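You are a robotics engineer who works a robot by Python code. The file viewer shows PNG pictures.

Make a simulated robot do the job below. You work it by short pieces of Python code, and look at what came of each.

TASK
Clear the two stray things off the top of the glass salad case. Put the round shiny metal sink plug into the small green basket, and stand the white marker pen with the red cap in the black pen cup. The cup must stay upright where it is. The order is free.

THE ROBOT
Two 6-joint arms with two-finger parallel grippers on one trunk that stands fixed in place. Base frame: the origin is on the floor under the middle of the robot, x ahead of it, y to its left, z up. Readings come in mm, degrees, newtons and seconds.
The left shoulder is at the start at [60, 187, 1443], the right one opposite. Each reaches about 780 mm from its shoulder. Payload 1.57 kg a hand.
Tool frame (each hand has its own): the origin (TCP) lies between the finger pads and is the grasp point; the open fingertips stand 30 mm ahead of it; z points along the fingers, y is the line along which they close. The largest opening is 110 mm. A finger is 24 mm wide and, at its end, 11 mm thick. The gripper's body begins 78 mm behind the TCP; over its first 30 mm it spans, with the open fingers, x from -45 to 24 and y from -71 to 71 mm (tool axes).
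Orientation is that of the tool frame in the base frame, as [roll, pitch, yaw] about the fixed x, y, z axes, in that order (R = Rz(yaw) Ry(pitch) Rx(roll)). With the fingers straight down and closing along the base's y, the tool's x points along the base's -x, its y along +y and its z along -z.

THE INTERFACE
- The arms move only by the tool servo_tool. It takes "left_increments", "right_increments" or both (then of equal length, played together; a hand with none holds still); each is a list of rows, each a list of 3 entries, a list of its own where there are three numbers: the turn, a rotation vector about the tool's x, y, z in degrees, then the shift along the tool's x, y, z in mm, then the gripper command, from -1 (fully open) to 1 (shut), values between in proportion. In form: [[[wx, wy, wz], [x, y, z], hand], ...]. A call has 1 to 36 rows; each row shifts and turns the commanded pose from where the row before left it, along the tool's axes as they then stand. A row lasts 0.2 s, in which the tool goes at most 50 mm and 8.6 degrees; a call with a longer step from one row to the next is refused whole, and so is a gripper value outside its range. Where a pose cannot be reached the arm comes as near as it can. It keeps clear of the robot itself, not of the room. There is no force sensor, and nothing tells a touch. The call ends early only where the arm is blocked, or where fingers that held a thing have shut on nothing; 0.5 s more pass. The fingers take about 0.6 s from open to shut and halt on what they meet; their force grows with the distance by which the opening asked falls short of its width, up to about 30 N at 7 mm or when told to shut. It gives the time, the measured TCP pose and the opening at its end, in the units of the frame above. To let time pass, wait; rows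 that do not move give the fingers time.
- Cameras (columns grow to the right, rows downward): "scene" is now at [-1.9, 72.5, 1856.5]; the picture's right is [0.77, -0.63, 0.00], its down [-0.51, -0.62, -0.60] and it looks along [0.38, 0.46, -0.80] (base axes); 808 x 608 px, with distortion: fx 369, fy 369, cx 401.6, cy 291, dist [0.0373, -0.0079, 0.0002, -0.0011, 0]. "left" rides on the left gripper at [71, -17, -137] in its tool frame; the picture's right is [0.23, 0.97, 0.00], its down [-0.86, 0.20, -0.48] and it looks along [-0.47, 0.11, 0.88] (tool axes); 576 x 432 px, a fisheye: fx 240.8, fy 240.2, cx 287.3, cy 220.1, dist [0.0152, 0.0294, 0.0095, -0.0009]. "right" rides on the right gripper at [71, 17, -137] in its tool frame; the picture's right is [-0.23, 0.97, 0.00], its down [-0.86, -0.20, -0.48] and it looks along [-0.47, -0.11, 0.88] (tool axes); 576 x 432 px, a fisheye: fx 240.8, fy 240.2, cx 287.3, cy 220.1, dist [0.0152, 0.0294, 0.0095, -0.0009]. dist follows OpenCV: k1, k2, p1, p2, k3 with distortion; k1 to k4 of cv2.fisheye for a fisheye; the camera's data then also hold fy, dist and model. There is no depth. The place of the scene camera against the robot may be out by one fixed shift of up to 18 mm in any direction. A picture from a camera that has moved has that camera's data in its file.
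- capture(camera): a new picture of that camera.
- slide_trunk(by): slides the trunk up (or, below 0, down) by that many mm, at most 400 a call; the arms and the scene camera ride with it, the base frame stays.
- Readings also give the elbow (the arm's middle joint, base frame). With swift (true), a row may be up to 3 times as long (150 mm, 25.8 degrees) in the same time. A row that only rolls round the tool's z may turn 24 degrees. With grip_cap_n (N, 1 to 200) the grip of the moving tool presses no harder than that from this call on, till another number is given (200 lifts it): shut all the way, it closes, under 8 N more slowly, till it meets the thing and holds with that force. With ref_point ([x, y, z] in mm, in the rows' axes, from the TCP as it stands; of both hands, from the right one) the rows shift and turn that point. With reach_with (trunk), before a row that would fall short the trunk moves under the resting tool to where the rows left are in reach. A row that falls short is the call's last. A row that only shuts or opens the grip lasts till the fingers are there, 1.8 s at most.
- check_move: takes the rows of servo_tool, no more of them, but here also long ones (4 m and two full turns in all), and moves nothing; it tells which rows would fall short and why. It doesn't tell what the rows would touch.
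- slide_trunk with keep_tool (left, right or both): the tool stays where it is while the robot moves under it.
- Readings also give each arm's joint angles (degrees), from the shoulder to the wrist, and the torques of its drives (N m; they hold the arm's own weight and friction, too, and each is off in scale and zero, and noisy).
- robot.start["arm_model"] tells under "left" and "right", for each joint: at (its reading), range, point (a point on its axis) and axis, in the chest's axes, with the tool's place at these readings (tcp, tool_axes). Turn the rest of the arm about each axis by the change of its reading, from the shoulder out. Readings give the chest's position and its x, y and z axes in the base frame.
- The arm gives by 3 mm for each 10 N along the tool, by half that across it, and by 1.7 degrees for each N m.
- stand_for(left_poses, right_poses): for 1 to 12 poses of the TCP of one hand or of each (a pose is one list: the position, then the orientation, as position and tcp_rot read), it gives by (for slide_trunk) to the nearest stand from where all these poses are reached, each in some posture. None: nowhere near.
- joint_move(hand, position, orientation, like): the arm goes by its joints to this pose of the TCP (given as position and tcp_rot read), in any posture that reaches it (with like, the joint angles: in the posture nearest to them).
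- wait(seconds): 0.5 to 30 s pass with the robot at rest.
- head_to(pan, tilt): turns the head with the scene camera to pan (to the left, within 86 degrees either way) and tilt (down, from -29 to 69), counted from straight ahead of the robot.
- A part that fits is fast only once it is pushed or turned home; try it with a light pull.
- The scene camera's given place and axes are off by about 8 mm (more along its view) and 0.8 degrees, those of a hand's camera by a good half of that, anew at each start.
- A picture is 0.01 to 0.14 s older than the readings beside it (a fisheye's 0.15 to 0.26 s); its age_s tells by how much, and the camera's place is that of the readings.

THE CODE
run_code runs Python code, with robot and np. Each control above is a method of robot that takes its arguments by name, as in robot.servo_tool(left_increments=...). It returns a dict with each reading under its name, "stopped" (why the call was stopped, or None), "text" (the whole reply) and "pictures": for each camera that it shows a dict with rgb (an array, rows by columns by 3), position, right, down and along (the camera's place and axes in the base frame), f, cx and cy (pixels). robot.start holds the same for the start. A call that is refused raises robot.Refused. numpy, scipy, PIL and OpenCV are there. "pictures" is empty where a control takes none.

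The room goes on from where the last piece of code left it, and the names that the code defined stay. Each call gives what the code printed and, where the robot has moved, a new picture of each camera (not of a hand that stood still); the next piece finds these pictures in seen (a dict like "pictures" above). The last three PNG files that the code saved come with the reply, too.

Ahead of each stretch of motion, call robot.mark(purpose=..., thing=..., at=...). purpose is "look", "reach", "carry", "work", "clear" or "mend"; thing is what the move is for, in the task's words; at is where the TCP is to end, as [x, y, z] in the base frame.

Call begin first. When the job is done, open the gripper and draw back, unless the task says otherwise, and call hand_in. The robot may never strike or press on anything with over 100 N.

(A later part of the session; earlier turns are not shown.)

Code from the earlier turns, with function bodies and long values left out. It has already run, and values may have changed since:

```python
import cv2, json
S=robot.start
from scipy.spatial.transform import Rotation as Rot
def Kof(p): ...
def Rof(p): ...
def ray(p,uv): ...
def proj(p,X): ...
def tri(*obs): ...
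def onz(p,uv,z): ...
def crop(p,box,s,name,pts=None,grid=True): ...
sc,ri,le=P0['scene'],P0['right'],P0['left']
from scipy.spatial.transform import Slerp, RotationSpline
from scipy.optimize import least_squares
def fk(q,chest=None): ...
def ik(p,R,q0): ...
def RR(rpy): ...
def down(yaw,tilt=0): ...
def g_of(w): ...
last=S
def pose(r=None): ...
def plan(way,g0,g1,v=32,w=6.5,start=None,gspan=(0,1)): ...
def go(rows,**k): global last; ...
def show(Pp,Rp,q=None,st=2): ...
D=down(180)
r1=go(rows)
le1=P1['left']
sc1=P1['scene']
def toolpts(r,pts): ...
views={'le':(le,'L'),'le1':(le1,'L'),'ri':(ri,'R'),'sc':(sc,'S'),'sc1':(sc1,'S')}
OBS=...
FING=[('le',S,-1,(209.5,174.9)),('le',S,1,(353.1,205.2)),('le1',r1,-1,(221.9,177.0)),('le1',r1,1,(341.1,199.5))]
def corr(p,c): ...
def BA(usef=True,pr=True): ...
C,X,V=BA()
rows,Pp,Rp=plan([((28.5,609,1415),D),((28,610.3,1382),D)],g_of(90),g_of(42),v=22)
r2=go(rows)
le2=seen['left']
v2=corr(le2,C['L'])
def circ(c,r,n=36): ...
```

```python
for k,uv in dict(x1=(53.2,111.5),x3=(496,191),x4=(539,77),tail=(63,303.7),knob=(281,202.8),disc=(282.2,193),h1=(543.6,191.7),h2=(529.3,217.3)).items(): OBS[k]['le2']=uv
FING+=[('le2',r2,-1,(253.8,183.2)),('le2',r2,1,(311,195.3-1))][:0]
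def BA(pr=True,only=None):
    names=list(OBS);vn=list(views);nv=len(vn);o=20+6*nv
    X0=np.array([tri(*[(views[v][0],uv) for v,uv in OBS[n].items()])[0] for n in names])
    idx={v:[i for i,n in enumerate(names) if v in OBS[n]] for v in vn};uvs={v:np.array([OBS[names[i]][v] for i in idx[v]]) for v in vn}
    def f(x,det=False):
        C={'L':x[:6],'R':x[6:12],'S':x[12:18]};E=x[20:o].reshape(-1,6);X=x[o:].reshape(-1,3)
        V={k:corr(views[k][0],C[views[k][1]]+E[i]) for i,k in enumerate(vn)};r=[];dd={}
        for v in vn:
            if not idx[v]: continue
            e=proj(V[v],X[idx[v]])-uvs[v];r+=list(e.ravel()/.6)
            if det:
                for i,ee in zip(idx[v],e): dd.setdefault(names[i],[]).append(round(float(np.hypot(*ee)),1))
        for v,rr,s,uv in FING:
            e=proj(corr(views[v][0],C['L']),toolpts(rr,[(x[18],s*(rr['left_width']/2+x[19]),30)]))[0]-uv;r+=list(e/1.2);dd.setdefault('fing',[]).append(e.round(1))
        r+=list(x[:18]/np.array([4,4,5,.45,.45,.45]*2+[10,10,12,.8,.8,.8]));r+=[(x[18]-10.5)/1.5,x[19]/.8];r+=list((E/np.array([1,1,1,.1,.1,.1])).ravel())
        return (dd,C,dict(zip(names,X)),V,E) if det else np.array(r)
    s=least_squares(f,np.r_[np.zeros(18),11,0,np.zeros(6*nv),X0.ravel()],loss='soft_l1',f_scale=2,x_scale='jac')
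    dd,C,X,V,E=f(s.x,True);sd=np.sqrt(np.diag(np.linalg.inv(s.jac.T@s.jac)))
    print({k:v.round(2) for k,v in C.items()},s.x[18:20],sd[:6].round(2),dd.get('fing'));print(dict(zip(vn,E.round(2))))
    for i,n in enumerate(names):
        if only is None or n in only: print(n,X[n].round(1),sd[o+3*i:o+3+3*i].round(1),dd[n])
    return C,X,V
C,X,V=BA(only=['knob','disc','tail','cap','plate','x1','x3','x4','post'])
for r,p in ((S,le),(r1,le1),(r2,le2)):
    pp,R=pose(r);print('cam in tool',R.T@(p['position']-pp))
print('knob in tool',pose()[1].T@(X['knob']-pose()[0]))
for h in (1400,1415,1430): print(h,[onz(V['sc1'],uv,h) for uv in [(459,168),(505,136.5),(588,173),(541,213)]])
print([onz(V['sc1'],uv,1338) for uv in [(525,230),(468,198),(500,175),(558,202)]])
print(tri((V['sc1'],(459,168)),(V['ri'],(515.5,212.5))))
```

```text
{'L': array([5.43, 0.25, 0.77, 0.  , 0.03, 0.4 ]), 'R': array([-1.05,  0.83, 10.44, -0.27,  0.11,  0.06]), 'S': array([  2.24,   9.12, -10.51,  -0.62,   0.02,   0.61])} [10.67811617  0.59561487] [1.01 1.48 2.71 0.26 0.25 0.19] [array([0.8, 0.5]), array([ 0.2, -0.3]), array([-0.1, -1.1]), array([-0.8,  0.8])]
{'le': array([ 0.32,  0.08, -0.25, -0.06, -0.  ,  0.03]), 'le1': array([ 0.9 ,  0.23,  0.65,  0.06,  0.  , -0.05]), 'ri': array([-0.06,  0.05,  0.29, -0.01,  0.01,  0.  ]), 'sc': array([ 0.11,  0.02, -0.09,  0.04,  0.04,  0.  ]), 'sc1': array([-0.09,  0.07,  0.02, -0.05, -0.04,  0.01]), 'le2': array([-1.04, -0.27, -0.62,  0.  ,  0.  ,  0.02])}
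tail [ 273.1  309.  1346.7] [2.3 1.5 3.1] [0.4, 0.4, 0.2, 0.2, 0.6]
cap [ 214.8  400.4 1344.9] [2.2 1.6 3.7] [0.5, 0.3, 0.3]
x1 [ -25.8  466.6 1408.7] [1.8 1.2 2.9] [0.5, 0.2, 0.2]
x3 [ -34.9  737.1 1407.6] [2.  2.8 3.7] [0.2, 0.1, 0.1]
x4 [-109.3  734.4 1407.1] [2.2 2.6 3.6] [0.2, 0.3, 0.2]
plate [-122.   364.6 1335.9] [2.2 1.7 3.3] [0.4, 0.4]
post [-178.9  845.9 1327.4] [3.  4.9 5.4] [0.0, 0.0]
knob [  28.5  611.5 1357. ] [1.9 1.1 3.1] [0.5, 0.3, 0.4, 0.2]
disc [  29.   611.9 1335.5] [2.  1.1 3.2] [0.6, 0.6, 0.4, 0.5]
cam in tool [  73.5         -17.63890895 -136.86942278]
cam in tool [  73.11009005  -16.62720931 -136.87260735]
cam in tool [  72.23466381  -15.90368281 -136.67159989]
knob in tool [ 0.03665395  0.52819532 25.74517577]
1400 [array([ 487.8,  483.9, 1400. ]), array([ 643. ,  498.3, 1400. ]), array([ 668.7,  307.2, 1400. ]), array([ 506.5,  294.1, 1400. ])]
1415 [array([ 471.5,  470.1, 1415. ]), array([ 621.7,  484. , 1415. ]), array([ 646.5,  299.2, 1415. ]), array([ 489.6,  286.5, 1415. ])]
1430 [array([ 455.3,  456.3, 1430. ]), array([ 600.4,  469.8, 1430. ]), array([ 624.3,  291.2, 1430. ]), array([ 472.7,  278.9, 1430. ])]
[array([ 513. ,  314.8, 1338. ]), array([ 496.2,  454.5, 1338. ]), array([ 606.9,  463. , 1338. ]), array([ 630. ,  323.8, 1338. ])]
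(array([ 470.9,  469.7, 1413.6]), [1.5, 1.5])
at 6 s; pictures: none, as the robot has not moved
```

```python
robot.mark(purpose='reach',thing='sink plug',at=[28.5,611,1379])
r3=go([[[0,0,0],[0,0,3.5],g_of(32)],[[0,0,0],[0,0,0],1]],grip_cap_n=20)
```

```text
{'stopped': None, 'time_s': 7.5, 'left_position': [28.2, 609.8, 1378.1], 'left_tcp_rot': [-179.8, 0.2, 179.9], 'left_width': 19.5, 'left_joint angles': [94.3, 30.3, 0.0, 78.6, 0.1, 71.1, -94.4], 'left_joint torques': [0.07, -10.21, -0.38, -5.15, 0.09, 0.11, -0.08], 'chest position': [-0.5, 2.7, 1442.0]} []
at 7 s; pictures: scene, left
```

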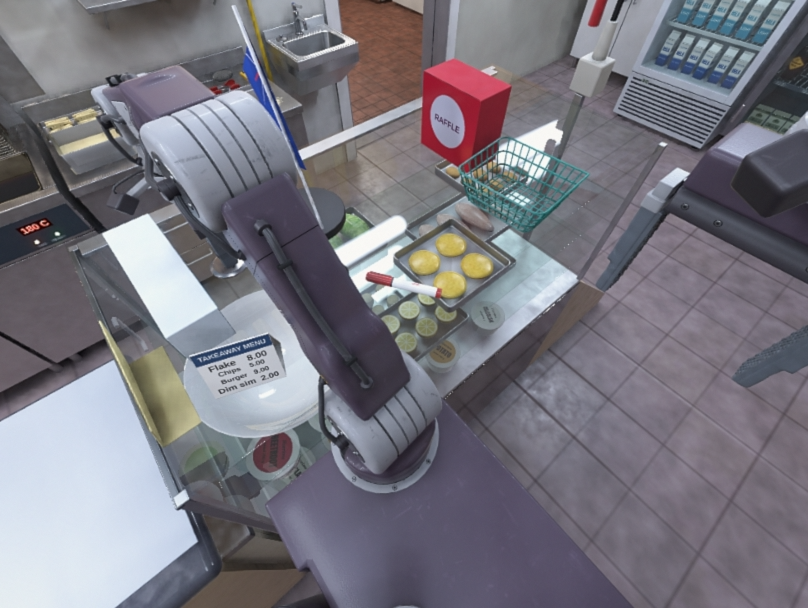

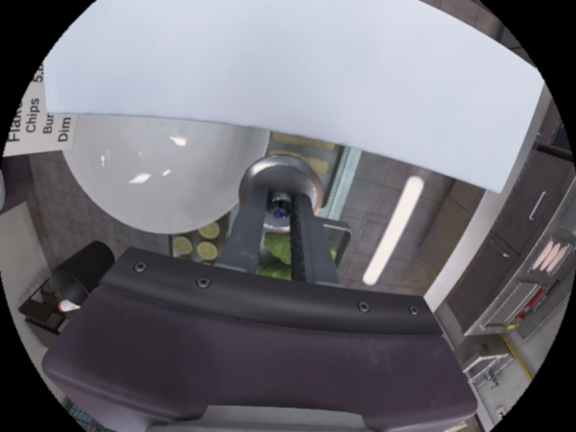

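```python
le3=seen['left']
rows,Pp,Rp=plan([((29,606,1425),D),((55,535,1475),D),((125,455,1495),D),((230,405,1498),D),((420,384,1498),D),((520,384,1492),D),((556,384,1475),D)],1,1,v=32)
show(Pp,Rp,st=3)
c=robot.check_move(left_increments=rows)['text'];print(len(rows),c)
if 'every row' in c:
    robot.mark(purpose='carry',thing='sink plug',at=[556,384,1383])
    r4=go(rows)
```

```text
[  28.  610. 1378.] [ 94.5  31.1   0.   77.9   0.2  71.3 -94.6] 0.0 wrist [  27.  611. 1621.]
[  31.  598. 1439.] [ 94.1  26.8   0.   71.2  -0.   82.1 -94.1] 0.0 wrist [  31.  598. 1682.]
[  66.  517. 1481.] [ 89.1   8.8   0.   88.1  -0.   83.2 -89.1] 0.0 wrist [  66.  517. 1724.]
[ 131.  451. 1495.] [ 75.   -2.8   0.   98.6   0.   84.3 -75. ] 0.0 wrist [ 131.  451. 1738.]
[ 215.  409. 1498.] [ 55.   -3.3   0.   98.5   0.   84.8 -55. ] 0.0 wrist [ 215.  408. 1741.]
[ 306.  392. 1498.] [ 39.9   6.8   0.   86.8   0.   86.5 -39.9] 0.0 wrist [ 306.  392. 1741.]
[ 400.  384. 1498.] [ 30.1  23.3   0.   63.3   0.   93.4 -30.1] 0.0 wrist [ 400.  384. 1741.]
[ 494.  384. 1495.] [ 24.4  51.    0.   14.2   0.1 112.1 -24.4] 12.7 wrist [ 477.  376. 1733.]
[ 556.  384. 1475.] [ 21.7  54.7   0.   14.2   0.1 102.7 -21.6] 39.2 wrist [ 502.  363. 1703.]
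24 left hand would fall short: row 21, 22, 23, 24 (row 21: joint 5 at its end (1 is at the shoulder); short by 24.0 mm and 0.0 degrees; no clear posture reaches the last pose from here; it does with the tool turned by [21.0, -21.0, 0.0] degrees about the base axes; with reach_with the robot looks for a place from which the rows are in reach)
at 7 s; pictures: scene
```

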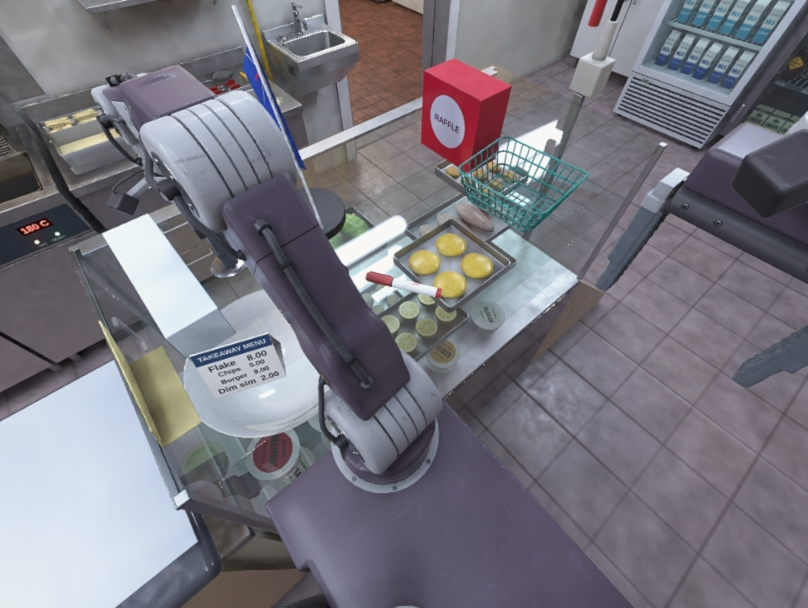

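```python
def lean(t,az=22,base=D):
    a=np.radians(az);return Rot.from_rotvec(np.radians(t)*np.array([np.sin(a),-np.cos(a),0])).as_matrix()@base
rows,Pp,Rp=plan([((29,606,1425),D),((55,535,1475),D),((125,455,1495),D),((230,405,1498),lean(2)),((420,380,1498),lean(14)),((505,377,1493),lean(19)),((540,376,1478),lean(19))],1,1,v=32)
show(Pp,Rp,st=3)
print(ik((549,380,1387),lean(8),[22,60,0,30,0,80,-22]))
c=robot.check_move(left_increments=rows)['text'];print(len(rows),c)
if 'every row' in c:
    robot.mark(purpose='carry',thing='sink plug',at=[549,380,1387])
    r4=go(rows)
```

```text
[  28.  610. 1378.] [ 94.5  31.1   0.   77.9   0.2  71.3 -94.6] 0.0 wrist [  27.  611. 1621.]
[  32.  597. 1440.] [ 94.   26.5   0.   71.3  -0.   82.2 -94. ] 0.0 wrist [  32.  597. 1683.]
[  68.  514. 1482.] [ 88.7   8.2   0.   88.6  -0.   83.2 -88.7] 0.0 wrist [  68.  514. 1725.]
[ 135.  448. 1496.] [ 74.1  -3.2   0.   99.    0.2  84.1 -74.1] 0.0 wrist [ 135.  448. 1738.]
[ 223.  407. 1498.] [ 54.4  -4.1   0.   99.4   1.   83.2 -54.5] 0.0 wrist [ 215.  404. 1741.]
[ 315.  390. 1498.] [ 40.2   1.8   0.   93.3   2.4  77.8 -40.6] 0.0 wrist [ 286.  378. 1739.]
[ 411.  380. 1498.] [ 30.   11.9   0.   81.5   2.   73.3 -30.3] 0.0 wrist [ 359.  359. 1735.]
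[ 506.  377. 1493.] [ 23.3  25.9   0.   63.4   0.5  71.8 -23.3] 0.0 wrist [ 433.  348. 1722.]
[ 540.  376. 1478.] [ 21.4  33.9   0.   53.3  -0.2  73.8 -21.4] 0.0 wrist [ 467.  346. 1708.]
(array([ 21.5,  49.5,   0. ,  42.6,  -0. ,  79.9, -21.5]), 0.0)
23 every row is in reach
{'stopped': None, 'time_s': 13.1, 'left_position': [540.7, 377.1, 1475.8], 'left_tcp_rot': [172.4, 17.3, 179.0], 'left_width': 19.5, 'left_joint angles': [21.1, 33.5, 0.0, 54.2, -0.7, 73.4, -20.9], 'left_joint torques': [-0.43, -11.27, -0.39, -5.25, 0.04, -0.34, -0.03], 'chest position': [1.7, 1.5, 1442.9]} []
at 13 s; pictures: scene, left
```

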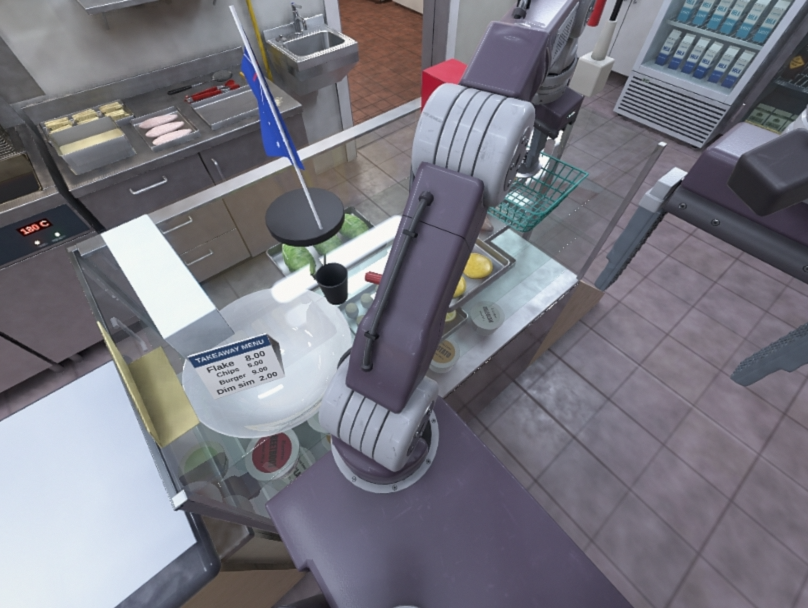

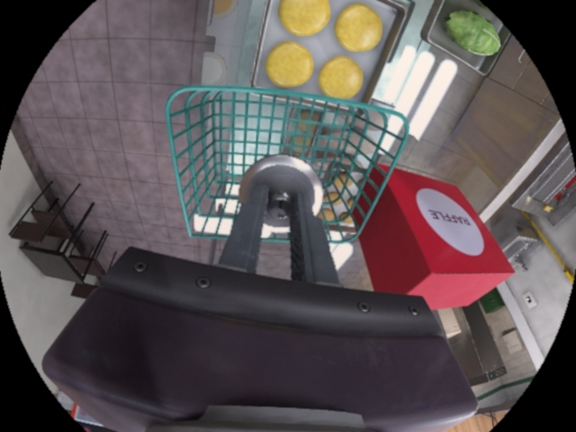

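```python
le4=seen['left'];sc4=seen['scene'];v4=corr(le4,C['L'])
print('rim',[onz(v4,uv,1414) for uv in [(171,92),(406,115),(355,240),(190,235)]])
print('floor',[onz(v4,uv,1338) for uv in [(219,97),(352,115),(330,200),(218,190)]])
print(proj(v4,[X[k] for k in ('b1','b2','b3','b4','r1','r2','r3bot')]))
crop(v4,(150,0,430,260),4.5,'a.png',circ((555,384,1338),34))
crop(v4,(400,140,540,330),6,'b.png',[X[k] for k in ('r1','r2','r3bot')])
crop(sc4,(300,250,370,315),14,'c.png')
```

```text
rim [array([ 489.9,  291.5, 1414. ]), array([ 469.4,  467. , 1414. ]), array([ 624.7,  491.1, 1414. ]), array([ 647. ,  301.6, 1414. ])]
floor [array([ 516.8,  315.5, 1338. ]), array([ 507.2,  456.9, 1338. ]), array([ 632.8,  476.3, 1338. ]), array([ 642.2,  323. , 1338. ])]
[[303.20166552   7.85594582]
 [358.18562243  24.77108709]
 [288.04725719  61.36623053]
 [340.07468842  75.17371151]
 [434.7499361  271.70511176]
 [382.38101115 315.58095086]
 [456.24419877 185.34108565]]
at 13 s; pictures: a.png, b.png, c.png
```

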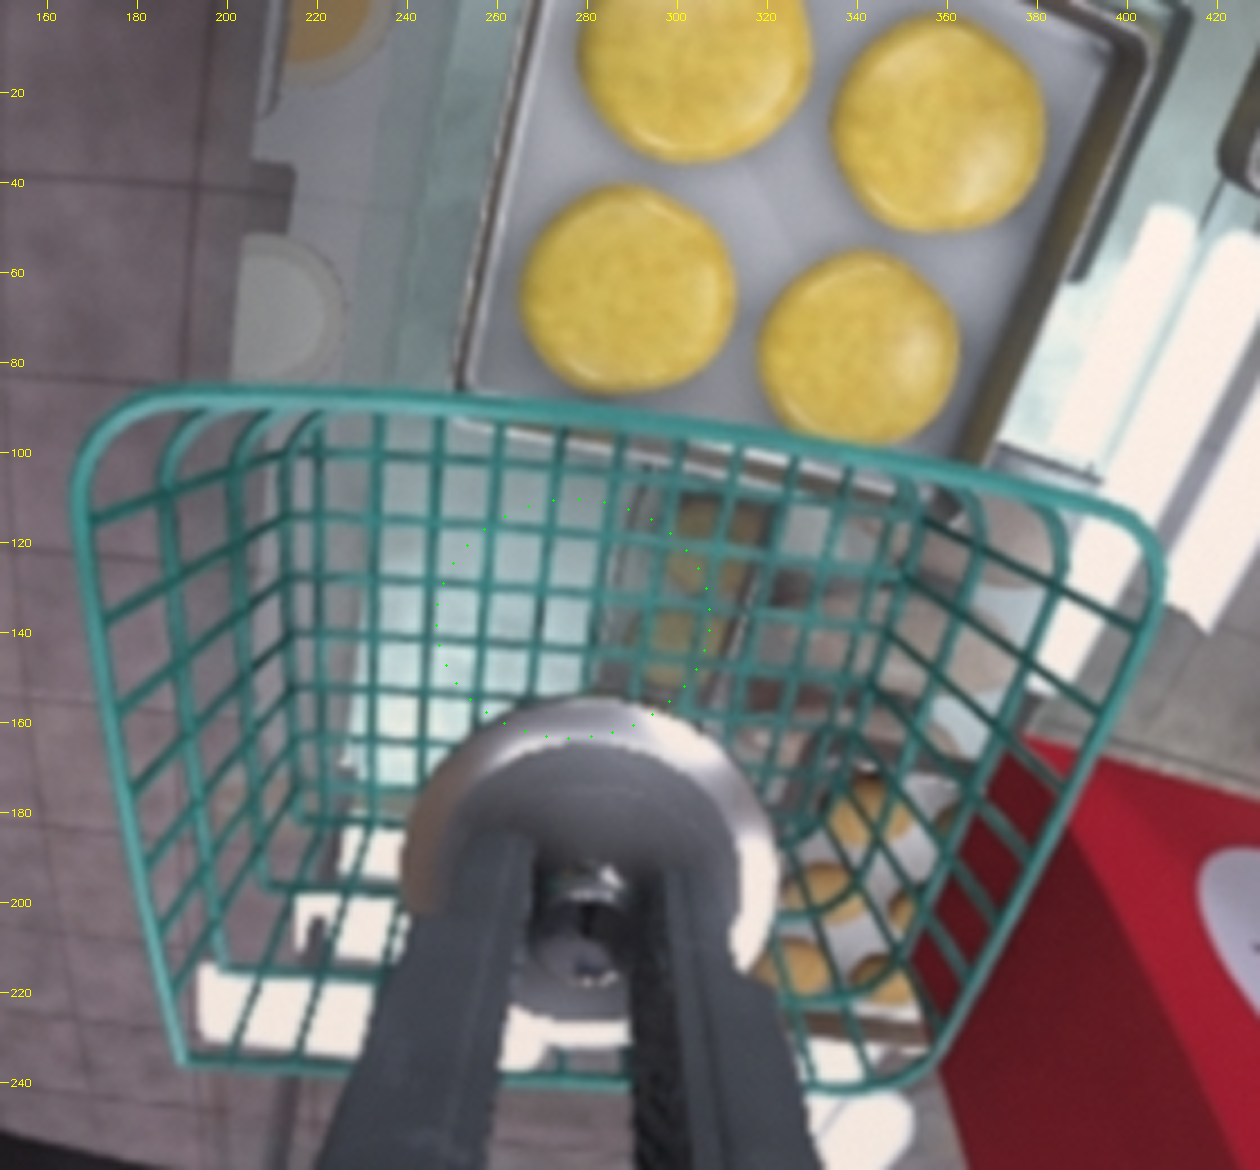

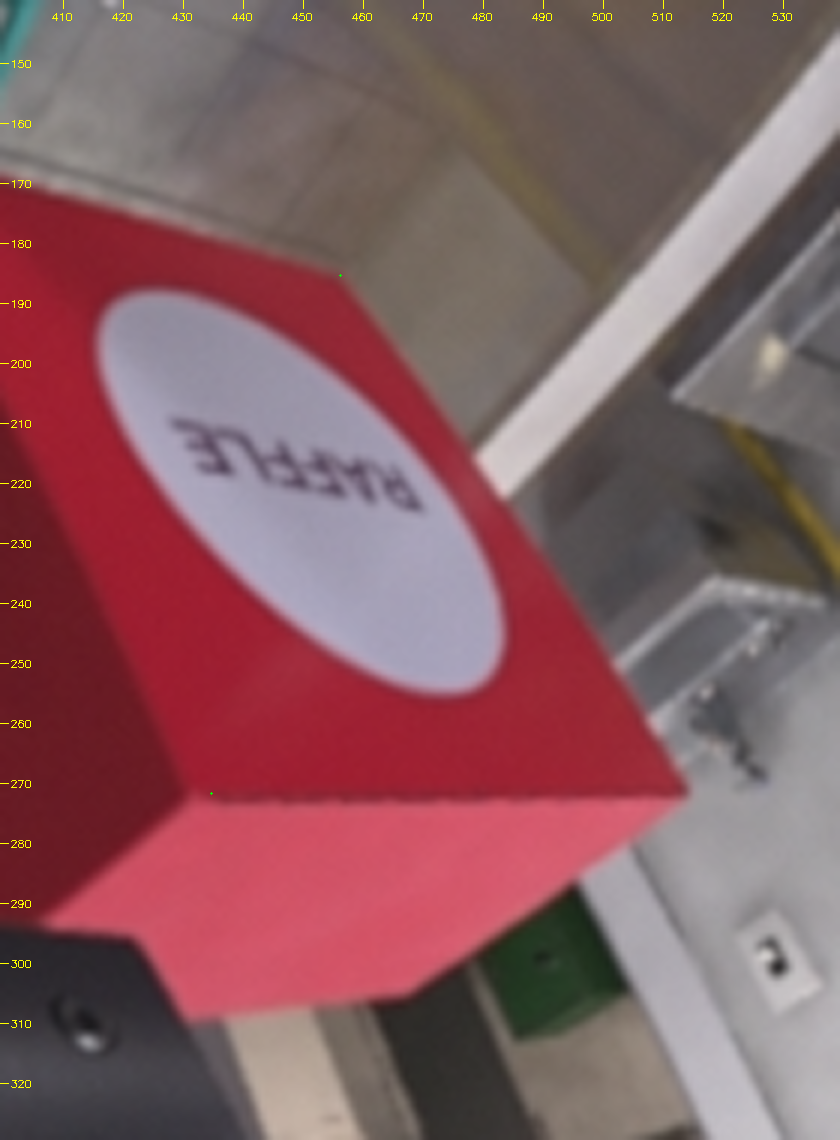

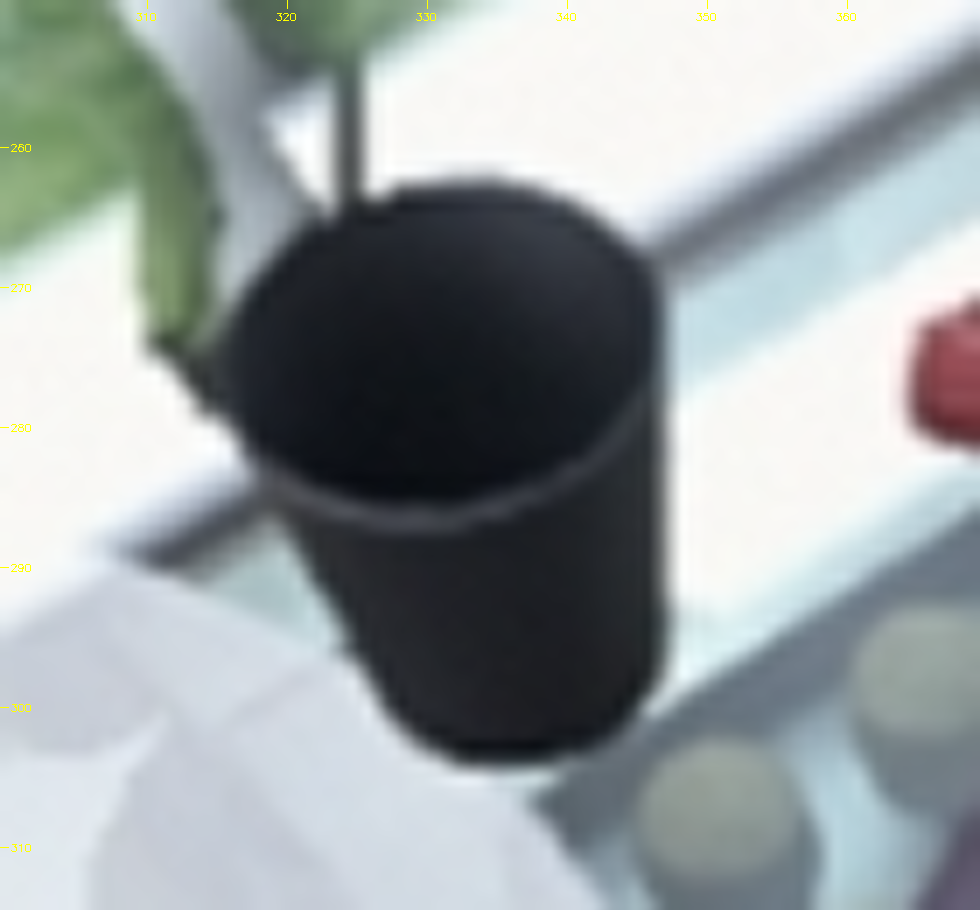

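```python
rows,Pp,Rp=plan([((551,381,1387),lean(8))],1,1,v=20)
c=robot.check_move(left_increments=rows)['text'];print(len(rows),c)
if 'every row' in c:
    robot.mark(purpose='carry',thing='sink plug',at=[551,381,1387])
    r5=go(rows)
    if r5['stopped'] is None and np.linalg.norm(pose()[0]-[551,381,1387])<4:
        robot.mark(purpose='clear',thing='sink plug',at=[551,381,1387])
        r6=go([[[0,0,0],[0,0,0],g_of(42)]])
```

```text
6 every row is in reach
{'stopped': None, 'time_s': 14.8, 'left_position': [550.5, 380.7, 1386.1], 'left_tcp_rot': [176.9, 7.7, 180.0], 'left_width': 19.5, 'left_joint angles': [21.4, 48.8, 0.0, 43.6, -0.1, 79.1, -21.2], 'left_joint torques': [-0.38, -13.63, -0.4, -4.45, -0.02, -0.11, -0.02], 'chest position': [1.6, 1.4, 1442.9]} []
{'stopped': None, 'time_s': 16.0, 'left_position': [550.7, 380.5, 1386.5], 'left_tcp_rot': [177.1, 7.6, 180.0], 'left_width': 42.5, 'left_joint angles': [21.4, 49.1, 0.0, 43.0, -0.1, 79.6, -21.2], 'left_joint torques': [-0.69, -12.88, -0.34, -5.02, 0.03, -0.06, 0.0], 'chest position': [1.5, 1.5, 1442.9]} []
at 16 s; pictures: scene, left
```

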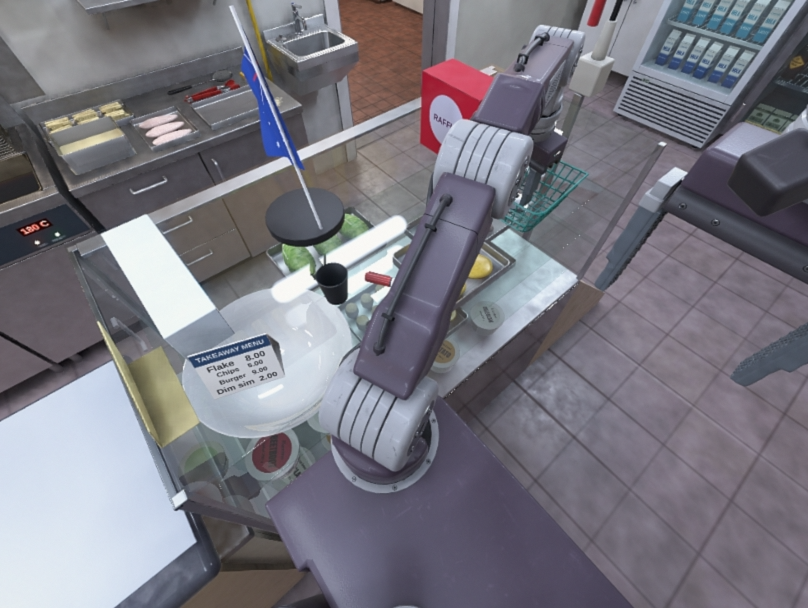

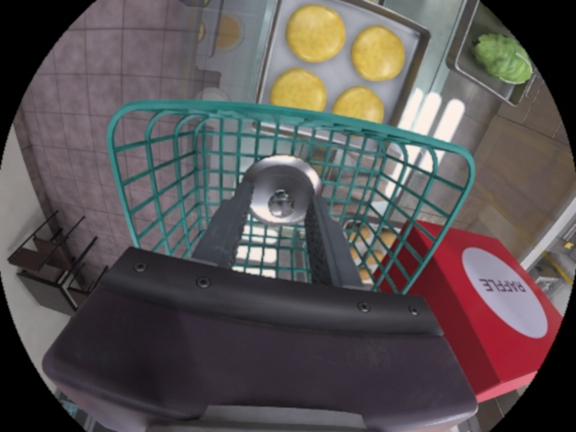

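```python
le6=seen['left']
views['le4']=(le4,'L');views['sc4']=(sc4,'S')
def cp(o,s,pts): return [(o[0]+x/s-.5,o[1]+y/s-.5) for x,y in pts]
for k,uv in zip(('b2','b3'),cp((150,0),4.5,[(939,126),(628,289)])): OBS[k]['le4']=uv
for k,uv in zip(('r1','r3bot'),cp((400,140),6,[(190,797),(341,274)])): OBS[k]['le4']=uv
OBS['r4']=dict(le4=cp((400,140),6,[(691,796)])[0],sc1=cp((410,40),6,[(82,184)])[0])
OBS['bk']=dict(le4=cp((150,0),4.5,[(183,1062)])[0],sc1=cp((410,40),6,[(1070,803)])[0])
C,X,V=BA(only=['disc','tail','cap','plate','r3bot','bk','r1','r4'])
rim={'sc4':cp((300,250),14,[(215,380),(300,235),(480,178),(620,230),(667,310),(600,455),(420,530),(280,495)]),
'le':cp((230,10),5,[(578,186),(640,210),(668,275),(645,340),(585,365),(515,212)]),
'le1':cp((90,160),5,[(117,360),(135,318),(175,305),(230,325),(268,378),(125,400),(165,450)]),
'le2':cp((30,90),5,[(122,910),(150,882),(220,900),(280,955),(308,1000),(140,965),(200,1033)]),
'ri':cp((420,0),8,[(610,140),(590,220),(612,310),(665,365),(720,365),(760,315)])}
bot={'sc4':cp((300,250),14,[(667,670),(600,750),(500,772),(410,740)]),'le2':cp((30,90),5,[(320,752),(350,743),(400,765),(435,820)]),
'le1':cp((90,160),5,[(270,235),(300,226),(340,245),(360,280)]),'ri':cp((420,0),8,[(440,220),(418,275),(440,345),(470,370)])}
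def fitcirc(d,x0):
    def f(x):
        r=[]
        for v,pts in d.items():
            c=proj(V[v],circ(x[:3],x[3],720))
            for p in pts: r.append(cv2.pointPolygonTest(c.astype(np.float32),(float(p[0]),float(p[1])),True))
        return np.array(r)
    s=least_squares(f,x0,diff_step=1e-4*np.array([5,2,1,30]));return s.x.round(1),np.sqrt(np.mean(s.fun**2)).round(2)
RIM=fitcirc(rim,[143,415,1400,24]);BOT=fitcirc(bot,[143,415,1336,18]);print(RIM,BOT)
e=X['cap']-X['tail'];e[2]=0;e/=np.linalg.norm(e);ya=np.degrees(np.arctan2(e[1],e[0]));print(e,ya)
print('ends',[onz(V['le'],uv,1345) for uv in cp((180,80),7,[(475,378),(1032,178),(650,268),(675,338),(920,175),(945,252),(832,238)])])
```

```text
{'L': array([ 5.17,  0.31, -0.04, -0.02,  0.12,  0.33]), 'R': array([-1.69,  1.76, 11.41, -0.22,  0.17,  0.1 ]), 'S': array([  3.66,   9.27, -10.99,  -0.6 ,  -0.07,   0.61])} [10.65748066  0.77480951] [0.92 1.39 2.65 0.21 0.21 0.15] [array([0.9, 0.4]), array([ 0. , -0.2]), array([-0.1, -1.1]), array([-0.9,  0.9])]
{'le': array([ 0.26,  0.52, -0.11, -0.1 ,  0.  ,  0.02]), 'le1': array([ 0.93,  0.19,  0.71,  0.07,  0.01, -0.03]), 'ri': array([-0.1 ,  0.11,  0.3 , -0.01,  0.01,  0.  ]), 'sc': array([ 0.06,  0.01, -0.11,  0.03,  0.02, -0.01]), 'sc1': array([-0.03,  0.07,  0.04, -0.04, -0.03,  0.02]), 'le2': array([-0.89, -0.38, -0.5 ,  0.01,  0.01,  0.04]), 'le4': array([ 0.01, -0.2 , -0.39,  0.02, -0.01, -0.02]), 'sc4': array([-0.,  0., -0.,  0., -0., -0.])}
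tail [ 274.   308.9 1346.4] [2.2 1.2 2.9] [0.4, 0.4, 0.1, 0.2, 0.6]
cap [ 215.6  400.7 1344.3] [2.1 1.4 3.5] [0.3, 0.2, 0.2]
r1 [ 556.7  511.9 1500.6] [5.  5.5 3.8] [0.7, 0.3, 0.2]
r3bot [ 558.2  677.5 1335.3] [3.8 5.2 4.9] [0.6, 0.3, 0.2]
plate [-122.1  364.2 1336. ] [2.1 1.6 3.4] [0.5, 0.5]
disc [  28.7  612.1 1335.8] [2.  1.1 3.2] [0.6, 0.6, 0.4, 0.5]
r4 [ 558.9  678.1 1499.7] [3.4 4.8 3.3] [0.2, 0.1]
bk [ 651.8  300.6 1411.2] [4.2 1.5 3.7] [0.0, 0.0]
(array([ 142. ,  422.1, 1394.3,   25.5]), np.float64(0.49)) (array([ 142.4,  421.8, 1333.8,   18. ]), np.float64(0.31))
[-0.53715674  0.84348244  0.        ] 122.49029488934055
ends [array([ 277.1,  306.1, 1345. ]), array([ 203.1,  420. , 1345. ]), array([ 243.8,  340.7, 1345. ]), array([ 258.7,  349.7, 1345. ]), array([ 209. ,  395.2, 1345. ]), array([ 224.9,  405.1, 1345. ]), array([ 228. ,  379.4, 1345. ])]
at 16 s; pictures: none, as the robot has not moved
```

```python
ez=np.array([0,0,1.]);tailend=np.array([277.1,306.1,1344.5]);cupc=np.array([142.2,422,1337.5])
def Rv(v,deg): return Rot.from_rotvec(np.array(v)/np.linalg.norm(v)*np.radians(deg)).as_matrix()
def option(capup,camup,a,ln,dyaw,sg=105):
    u=e if capup else -e;low=tailend if capup else tailend+136*e
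    g=low+sg*u;z=-np.cos(np.radians(a))*ez-np.sin(np.radians(a))*u
    x=u-z*(u@z);x/=np.linalg.norm(x);x=x if camup else -x
    R=np.array([x,np.cross(z,x),z]).T;p=g-27*z
    T=Rv(ez,dyaw)@Rv(np.cross(u,ez),90-ln);h=Rv(ez,dyaw)@u
    return p,R,cupc-2*h+[0,0,2.2]+T@(p-low),T@R,T@u
for o in [(1,1,15,15,0),(1,0,15,15,0),(1,0,15,15,15),(1,1,15,15,15),(0,0,22,15,0),(0,0,22,15,20)]:
    p,R,p2,R2,u2=option(*o)
    rows,Pp,Rp=plan([((540,376,1478),lean(19)),(p+[0,0,80],R),(p,R),(p2+80*u2,R2),(p2,R2)],0,0)
    q=last['left_joint angles'];Q=[];em=0
    for i in range(len(Pp)): q,er=ik(Pp[i],Rp[i].as_matrix(),q);Q.append(q);em=max(em,er)
    Q=np.array(Q);ig=np.argmin(np.linalg.norm(Pp-p,axis=1))
    print(o,len(rows),em,'\n grasp',Q[ig],'\n end',Q[-1],'wrist',fk(Q[-1])[2][5].round(),'\n min',Q.min(0),'max',Q.max(0))
```

```text
(1, 1, 15, 15, 0) 32 0 
 grasp [  64.3    6.4    0.   118.6   12.9   62.9 -128.5] 
 end [ 16.9  -6.3   0.  141.5 -58.1  79.  -43.7] wrist [ 254.  246. 1576.] 
 min [  16.9  -16.9    0.    41.8  -58.7   59.4 -129. ] max [ 65.4  50.    0.  141.5  15.7  85.6 -21.2]
(1, 0, 15, 15, 0) 41 0 
 grasp [ 65.    6.9   0.  118.2  13.7  63.5  50.4] 
 end [ 16.9  -6.3   0.  141.5 -58.1  79.  136.2] wrist [ 254.  246. 1576.] 
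 min [ 16.9 -16.9   0.   41.8 -58.7  59.4 -21.4] max [ 65.3  50.    0.  141.5  13.7  85.6 136.2]
(1, 0, 15, 15, 15) 41 0 
 grasp [ 64.4   6.6   0.  118.4  13.1  63.1  51.5] 
 end [ 21.7   3.2   0.  130.8 -51.4  85.6 139.4] wrist [ 296.  281. 1576.] 
 min [ 21.3  -9.4   0.   41.8 -53.8  60.9 -21.4] max [ 65.3  50.    0.  130.8  13.6  93.8 139.4]
(1, 1, 15, 15, 15) 32 0 
 grasp [  63.8    6.2    0.   118.7   12.3   62.7 -127.3] 
 end [ 21.7   3.3   0.  130.8 -51.4  85.6 -40.5] wrist [ 296.  281. 1576.] 
 min [  21.3   -9.4    0.    41.8  -53.8   60.9 -129.2] max [ 65.3  50.    0.  130.8  15.7  93.8 -21.2]
(0, 0, 22, 15, 0) 32 0 
 grasp [ 13.6   2.1   0.  126.8 -23.4  60.5 -57.8] 
 end [  93.    26.1    0.    90.3   24.9  110.8 -151.8] wrist [  40.  582. 1604.] 
 min [  13.2   -7.6    0.    41.8  -23.4   58.5 -151.8] max [ 93.   50.    0.  127.   28.9 122.5 -21.3]
(0, 0, 22, 15, 20) 32 0 
 grasp [ 14.5   1.6   0.  127.  -22.5  59.9 -58.8] 
 end [ 101.2   18.9    0.   101.8   32.6  102.1 -144.5] wrist [  -9.  538. 1603.] 
 min [  13.2  -10.1    0.    41.8  -23.1   57.4 -144.5] max [101.2  50.    0.  127.6  36.5 113.2 -21.3]
at 16 s; pictures: none, as the robot has not moved
```

```python
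pg,Rg,pr,Rr,ur=option(1,0,14,15,15)
pre=pg-55*Rg[:,2]
rows,Pp,Rp=plan([((542,378,1455),lean(17,base=down(186))),((490,375,1482),lean(14,base=down(203))),((300,390,1470),(Slerp([0,1],Rot.from_matrix([lean(14,base=down(203)),Rg]))(0.68)).as_matrix()),(pre,Rg)],g_of(42),g_of(42),v=32,w=8)
show(Pp,Rp);print(pg,pre)
c=robot.check_move(left_increments=rows)['text'];print(len(rows),c)
if 'every row' in c:
    robot.mark(purpose='reach',thing='white marker pen with the red cap',at=pg.round().tolist())
    r7=go(rows)
```

```text
[ 551.  380. 1386.] [ 21.5  50.    0.   41.8   0.1  80.1 -21.4] 0.0 wrist [ 519.  368. 1627.]
[ 548.  379. 1429.] [ 21.5  43.    0.   46.4   0.1  77.8 -18.3] 0.0 wrist [ 498.  360. 1666.]
[ 524.  376. 1472.] [22.2 33.3  0.  54.8 -0.  76.2 -8.6] 0.0 wrist [ 463.  351. 1706.]
[ 472.  375. 1482.] [24.9 24.1  0.  67.1  0.8 76.1  4.1] 0.0 wrist [ 422.  355. 1719.]
[ 428.  377. 1481.] [28.4 18.1  0.  76.   2.  76.4 15.8] 0.0 wrist [ 389.  365. 1720.]
[ 385.  380. 1478.] [33.1 13.1  0.  83.3  3.8 77.2 26.1] 0.0 wrist [ 354.  379. 1719.]
[ 343.  385. 1475.] [39.1  8.8  0.  89.8  6.  78.3 35.1] 0.0 wrist [ 317.  395. 1716.]
[ 300.  390. 1470.] [46.4  5.3  0.  95.5  8.2 79.5 42.6] 0.0 wrist [ 276.  414. 1711.]
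[ 257.  398. 1454.] [ 55.5   3.3   0.  102.   10.2  78.7  48. ] 0.0 wrist [ 231.  435. 1693.]
[ 218.  409. 1430.] [ 64.6   3.7   0.  107.7  11.7  76.2  51.3] 0.0 wrist [ 188.  456. 1666.]
[ 210.  411. 1424.] [ 66.7   4.    0.  108.7  11.9  75.6  52. ] 0.0 wrist [ 178.  461. 1660.]
[ 217.18989272  400.17519225 1370.69798461] [ 210.04264398  411.39832021 1424.06424955]
19 every row is in reach
{'stopped': None, 'time_s': 20.9, 'left_position': [210.6, 415.8, 1425.9], 'left_tcp_rot': [-180.0, -14.0, -57.5], 'left_width': 42.5, 'left_joint angles': [66.6, 4.2, 0.0, 108.0, 12.0, 75.9, 52.1], 'left_joint torques': [-0.81, -6.2, -0.38, -4.12, 0.36, 0.19, -0.01], 'chest position': [0.5, 1.5, 1442.6]} []
at 21 s; pictures: scene, left
```

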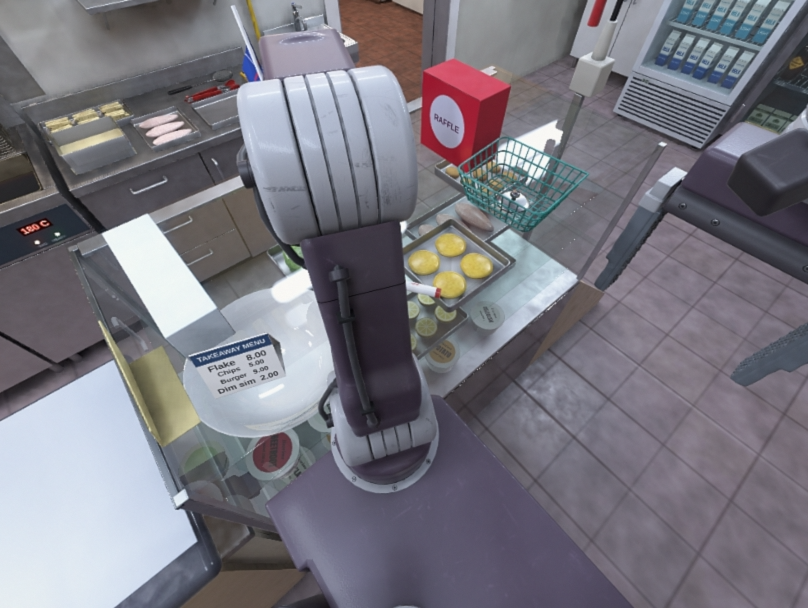

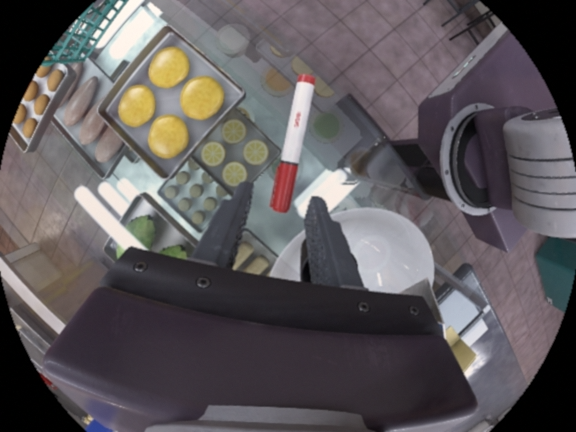

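```python
le7=seen['left'];v7=corr(le7,C['L'])
ks=['A','B','C','D','b1','b2','b3','b4','tail','cap']
print(dict(zip(ks,proj(v7,[X[k] for k in ks]).round(1).tolist())))
crop(v7,(105,35,285,200),7,'a.png');crop(v7,(230,60,350,235),7,'b.png')
```

```text
{'A': [255.7, 149.5], 'B': [234.6, 171.6], 'C': [234.0, 128.6], 'D': [213.2, 151.3], 'b1': [201.7, 94.2], 'b2': [167.8, 133.4], 'b3': [168.6, 64.0], 'b4': [136.7, 102.4], 'tail': [309.2, 74.8], 'cap': [284.6, 182.9]}
at 21 s; pictures: a.png, b.png
```

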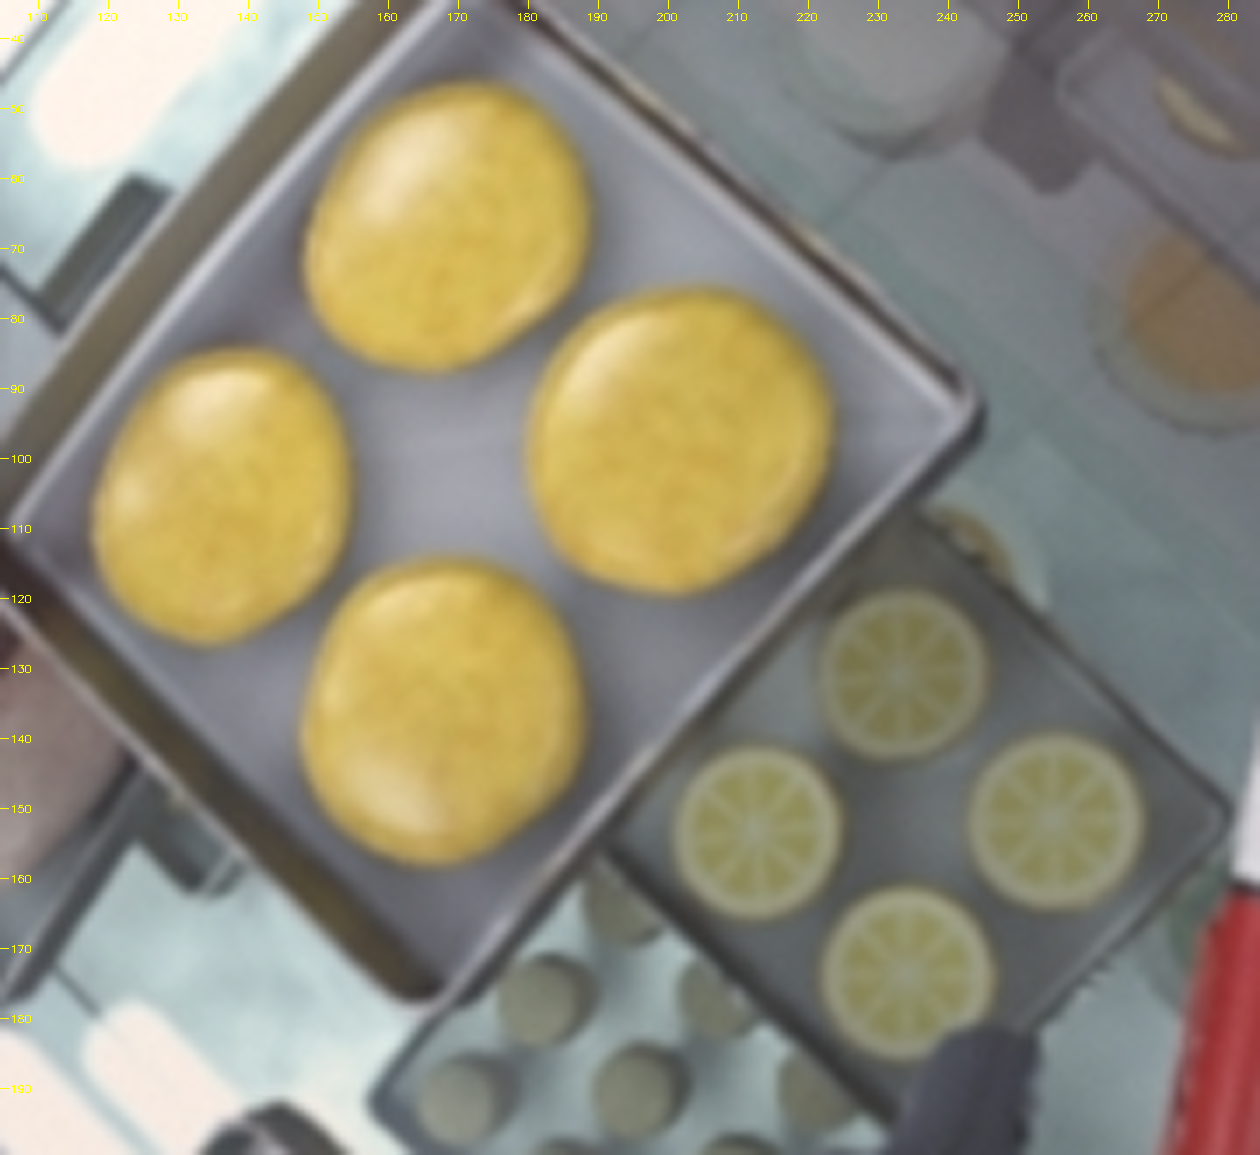

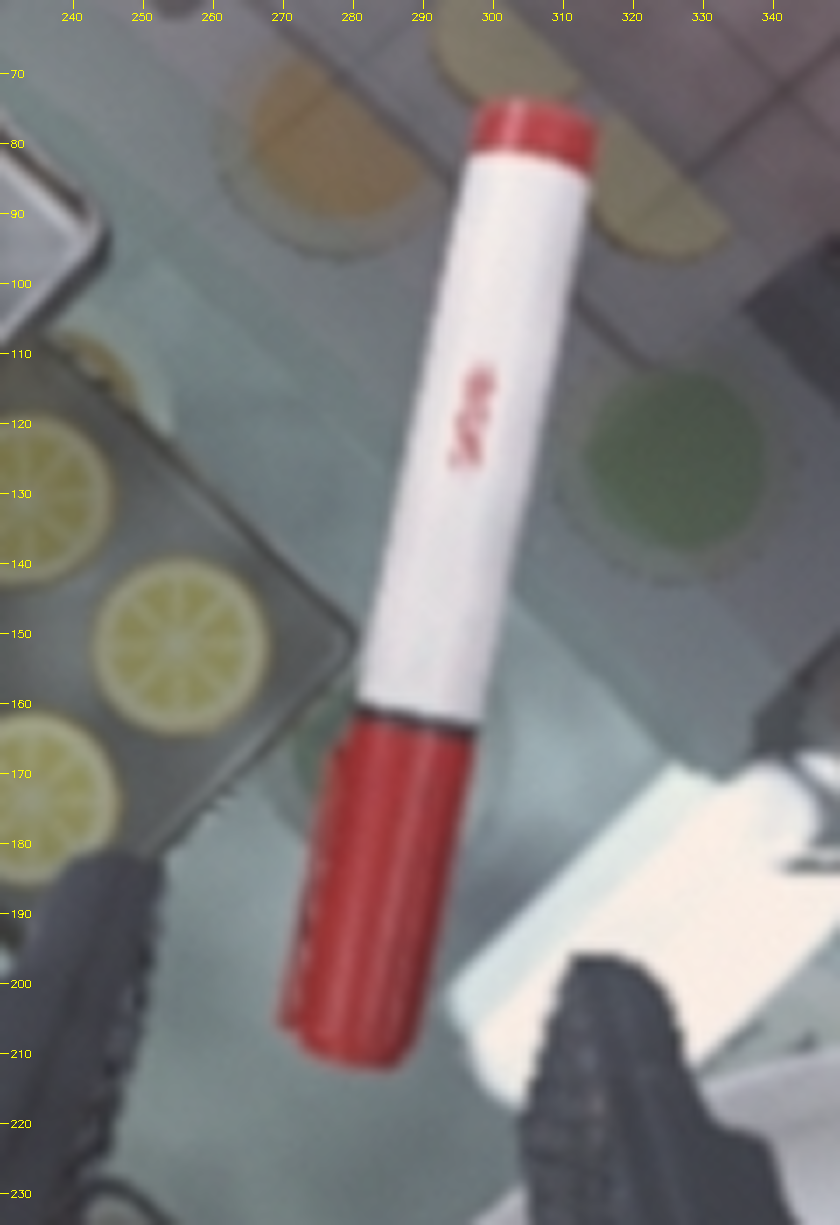

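```python
views['le7']=(le7,'L')
for k,uv in zip(('A','B','C','D','b1','b2','b3','b4'),cp((105,35),7,[(1055,821),(907,973),(902,674),(757,832),(679,441),(443,709),(448,227),(222,496)])): OBS[k]['le7']=uv
OBS['tail']['le7']=cp((230,60),7,[(534,141)])[0]
OBS['txt']=dict(le=cp((180,80),7,[(661,313)])[0],le7=cp((230,60),7,[(472,418)])[0],sc1=cp((350,200),7,[(460,588)])[0])
OBS['ring']=dict(le=cp((180,80),7,[(834,241)])[0],le7=cp((230,60),7,[(417,721)])[0],sc1=cp((350,200),7,[(295,574)])[0],ri=cp((420,0),8,[(399,677)])[0])
FING+=[('le7',r7,-1,(253.2,182.5)),('le7',r7,1,(311,195.5))][:0]
C,X,V=BA(only=['disc','tail','cap','plate','r3bot','txt','ring'])
RIM=fitcirc(rim,[143,420,1394,25]);BOT=fitcirc(bot,[143,420,1335,18]);print(RIM,BOT)
v7=corr(le7,C['L'])
for z in (1344,1347):
    print([onz(v7,uv,z) for uv in cp((230,60),7,[(537,110),(417,721),(357,1062),(430,350),(563,370),(372,620),(497,640)])])
print(proj(v7,toolpts(r7,[(10.7,s*22,30) for s in (-1,1)])))
```

```text
{'L': array([ 5.9 , -0.96, -0.55,  0.06,  0.17,  0.3 ]), 'R': array([-1.57,  1.01, 12.07, -0.15,  0.24,  0.01]), 'S': array([  2.7 ,   9.18, -10.5 ,  -0.65,  -0.15,   0.62])} [12.35143973  0.68152782] [0.66 1.11 2.12 0.11 0.12 0.14] [array([0.3, 0.4]), array([-0.6, -0.1]), array([-0.7, -1.1]), array([-1.5,  1. ])]
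{'le': array([ 0.56,  0.73,  0.21, -0.12,  0.  ,  0.03]), 'le1': array([ 1.27,  0.24,  1.02,  0.06,  0.03, -0.04]), 'ri': array([-0.1 ,  0.06,  0.31, -0.01,  0.01,  0.  ]), 'sc': array([ 0.1 ,  0.05, -0.04,  0.04,  0.01, -0.02]), 'sc1': array([-0.08,  0.04, -0.02, -0.05, -0.02,  0.03]), 'le2': array([-0.53, -0.39, -0.3 ,  0.02,  0.03,  0.03]), 'le4': array([ 0.17, -0.34, -0.35,  0.02, -0.01, -0.02]), 'sc4': array([ 0., -0., -0.,  0., -0., -0.]), 'le7': array([ 1.11, -0.43, -0.85,  0.02,  0.02,  0.01])}
tail [ 273.1  310.3 1344.8] [1.1 0.9 2.6] [0.2, 0.0, 0.1, 0.2, 1.0, 0.7]
cap [ 214.   401.7 1343.3] [1.1 1.3 3.2] [0.2, 0.1, 0.2]
r3bot [ 556.   678.3 1334.5] [3.2 5.1 4.6] [0.6, 0.3, 0.2]
plate [-123.6  365.1 1335.8] [1.3 1.5 2.9] [0.5, 0.5]
disc [  26.8  613.  1335.6] [1.1 1.  2.9] [0.6, 0.5, 0.4, 0.5]
txt [ 251.   346.6 1351.6] [1.  0.9 3.1] [0.2, 0.3, 0.3]
ring [ 226.7  380.7 1345. ] [1.  0.9 2.9] [0.1, 0.4, 0.4, 0.1]
(array([ 140.5,  423.1, 1393.5,   25.5]), np.float64(0.53)) (array([ 140.9,  422.8, 1332.9,   18. ]), np.float64(0.29))
[array([ 276.7,  308.6, 1344. ]), array([ 227. ,  381.9, 1344. ]), array([ 199.2,  421.7, 1344. ]), array([ 262.1,  344.2, 1344. ]), array([ 247.6,  333. , 1344. ]), array([ 241.1,  376.4, 1344. ]), array([ 227.2,  366.2, 1344. ])]
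[array([ 276.2,  309.7, 1347. ]), array([ 227.2,  382. , 1347. ]), array([ 199.7,  421.3, 1347. ]), array([ 261.8,  344.7, 1347. ]), array([ 247.5,  333.7, 1347. ]), array([ 241.1,  376.5, 1347. ]), array([ 227.3,  366.5, 1347. ])]
[[253.08854752 182.71114699]
 [311.08631562 194.78827253]]
at 21 s; pictures: none, as the robot has not moved
```

```python
tailend=np.array([276.9,308.2,1344.]);e=np.array([199.2-276.9,421.7-308.2,0]);e/=np.linalg.norm(e)
cupc=np.array([140.7,423,1337.])
pg,Rg,pr,Rr,ur=option(1,0,14,15,15,sg=78);pg=pg+1.0*Rg[:,2]
rows,Pp,Rp=plan([(pg+[0,0,16]+3*e,Rg),(pg,Rg)],g_of(42),g_of(36),v=18)
print(pg,Pp.round(1))
robot.mark(purpose='reach',thing='white marker pen with the red cap',at=pg.round().tolist())
r8=go(rows)
```

```text
[ 229.2852369   377.75309668 1369.22768888] [[ 210.6  415.8 1425.9]
 [ 213.4  409.6 1422.4]
 [ 218.4  398.6 1414.2]
 [ 223.6  387.8 1401.8]
 [ 227.1  381.  1388. ]
 [ 228.8  378.4 1376. ]
 [ 229.3  377.8 1369.2]]
{'stopped': None, 'time_s': 22.4, 'left_position': [229.8, 376.1, 1367.0], 'left_tcp_rot': [-179.9, -13.9, -55.8], 'left_width': 36.3, 'left_joint angles': [59.7, 3.1, 0.0, 123.2, 14.5, 60.4, 56.6], 'left_joint torques': [-0.62, -5.64, -0.32, -3.75, 0.36, 0.16, -0.04], 'chest position': [0.6, 1.2, 1442.6]} []
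at 22 s; pictures: scene, left
```

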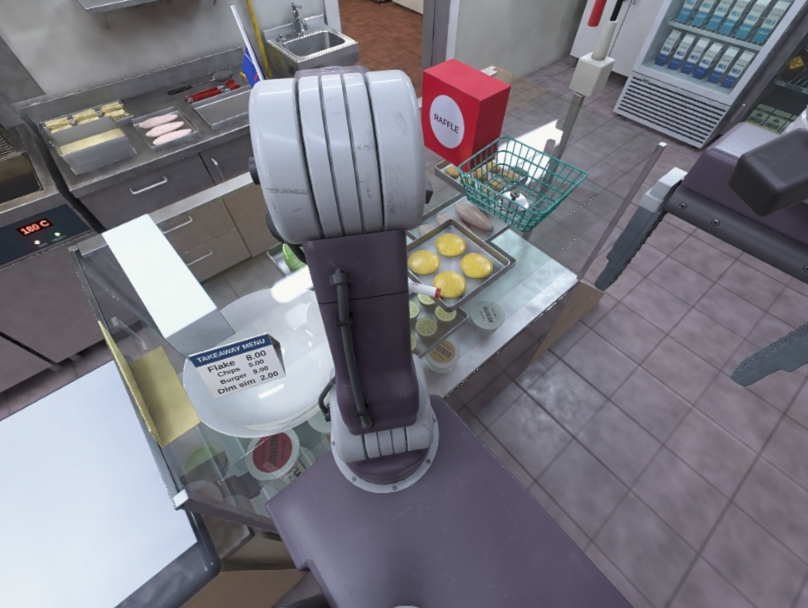

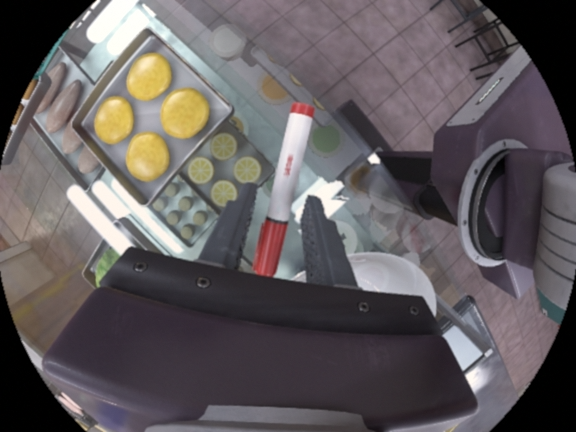

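```python
le8=seen['left']
r9=go([[[0,0,0],[0,0,0],1]],grip_cap_n=20)
le9=robot.capture(camera='left')['pictures']['left']
v9=corr(le9,C['L'])
lat=np.cross(ez,e)
crop(v9,(220,90,350,290),6,'a.png',[tailend+s*e+t*8.75*lat for s in range(0,138,8) for t in (-1,1)])
crop(corr(le8,C['L']),(220,90,350,290),6,'b.png',[tailend+s*e+t*8.75*lat for s in range(0,138,8) for t in (-1,1)])
```

```text
{'stopped': None, 'time_s': 23.8, 'left_position': [229.3, 375.8, 1367.7], 'left_tcp_rot': [-179.9, -14.1, -55.7], 'left_width': 16.1, 'left_joint angles': [59.9, 3.1, 0.0, 123.0, 14.5, 60.9, 56.5], 'left_joint torques': [-0.34, -5.62, -0.37, -3.79, 0.33, 0.24, -0.05], 'chest position': [0.6, 1.1, 1442.6]} []
at 24 s; pictures: scene, left, a.png, b.png
```

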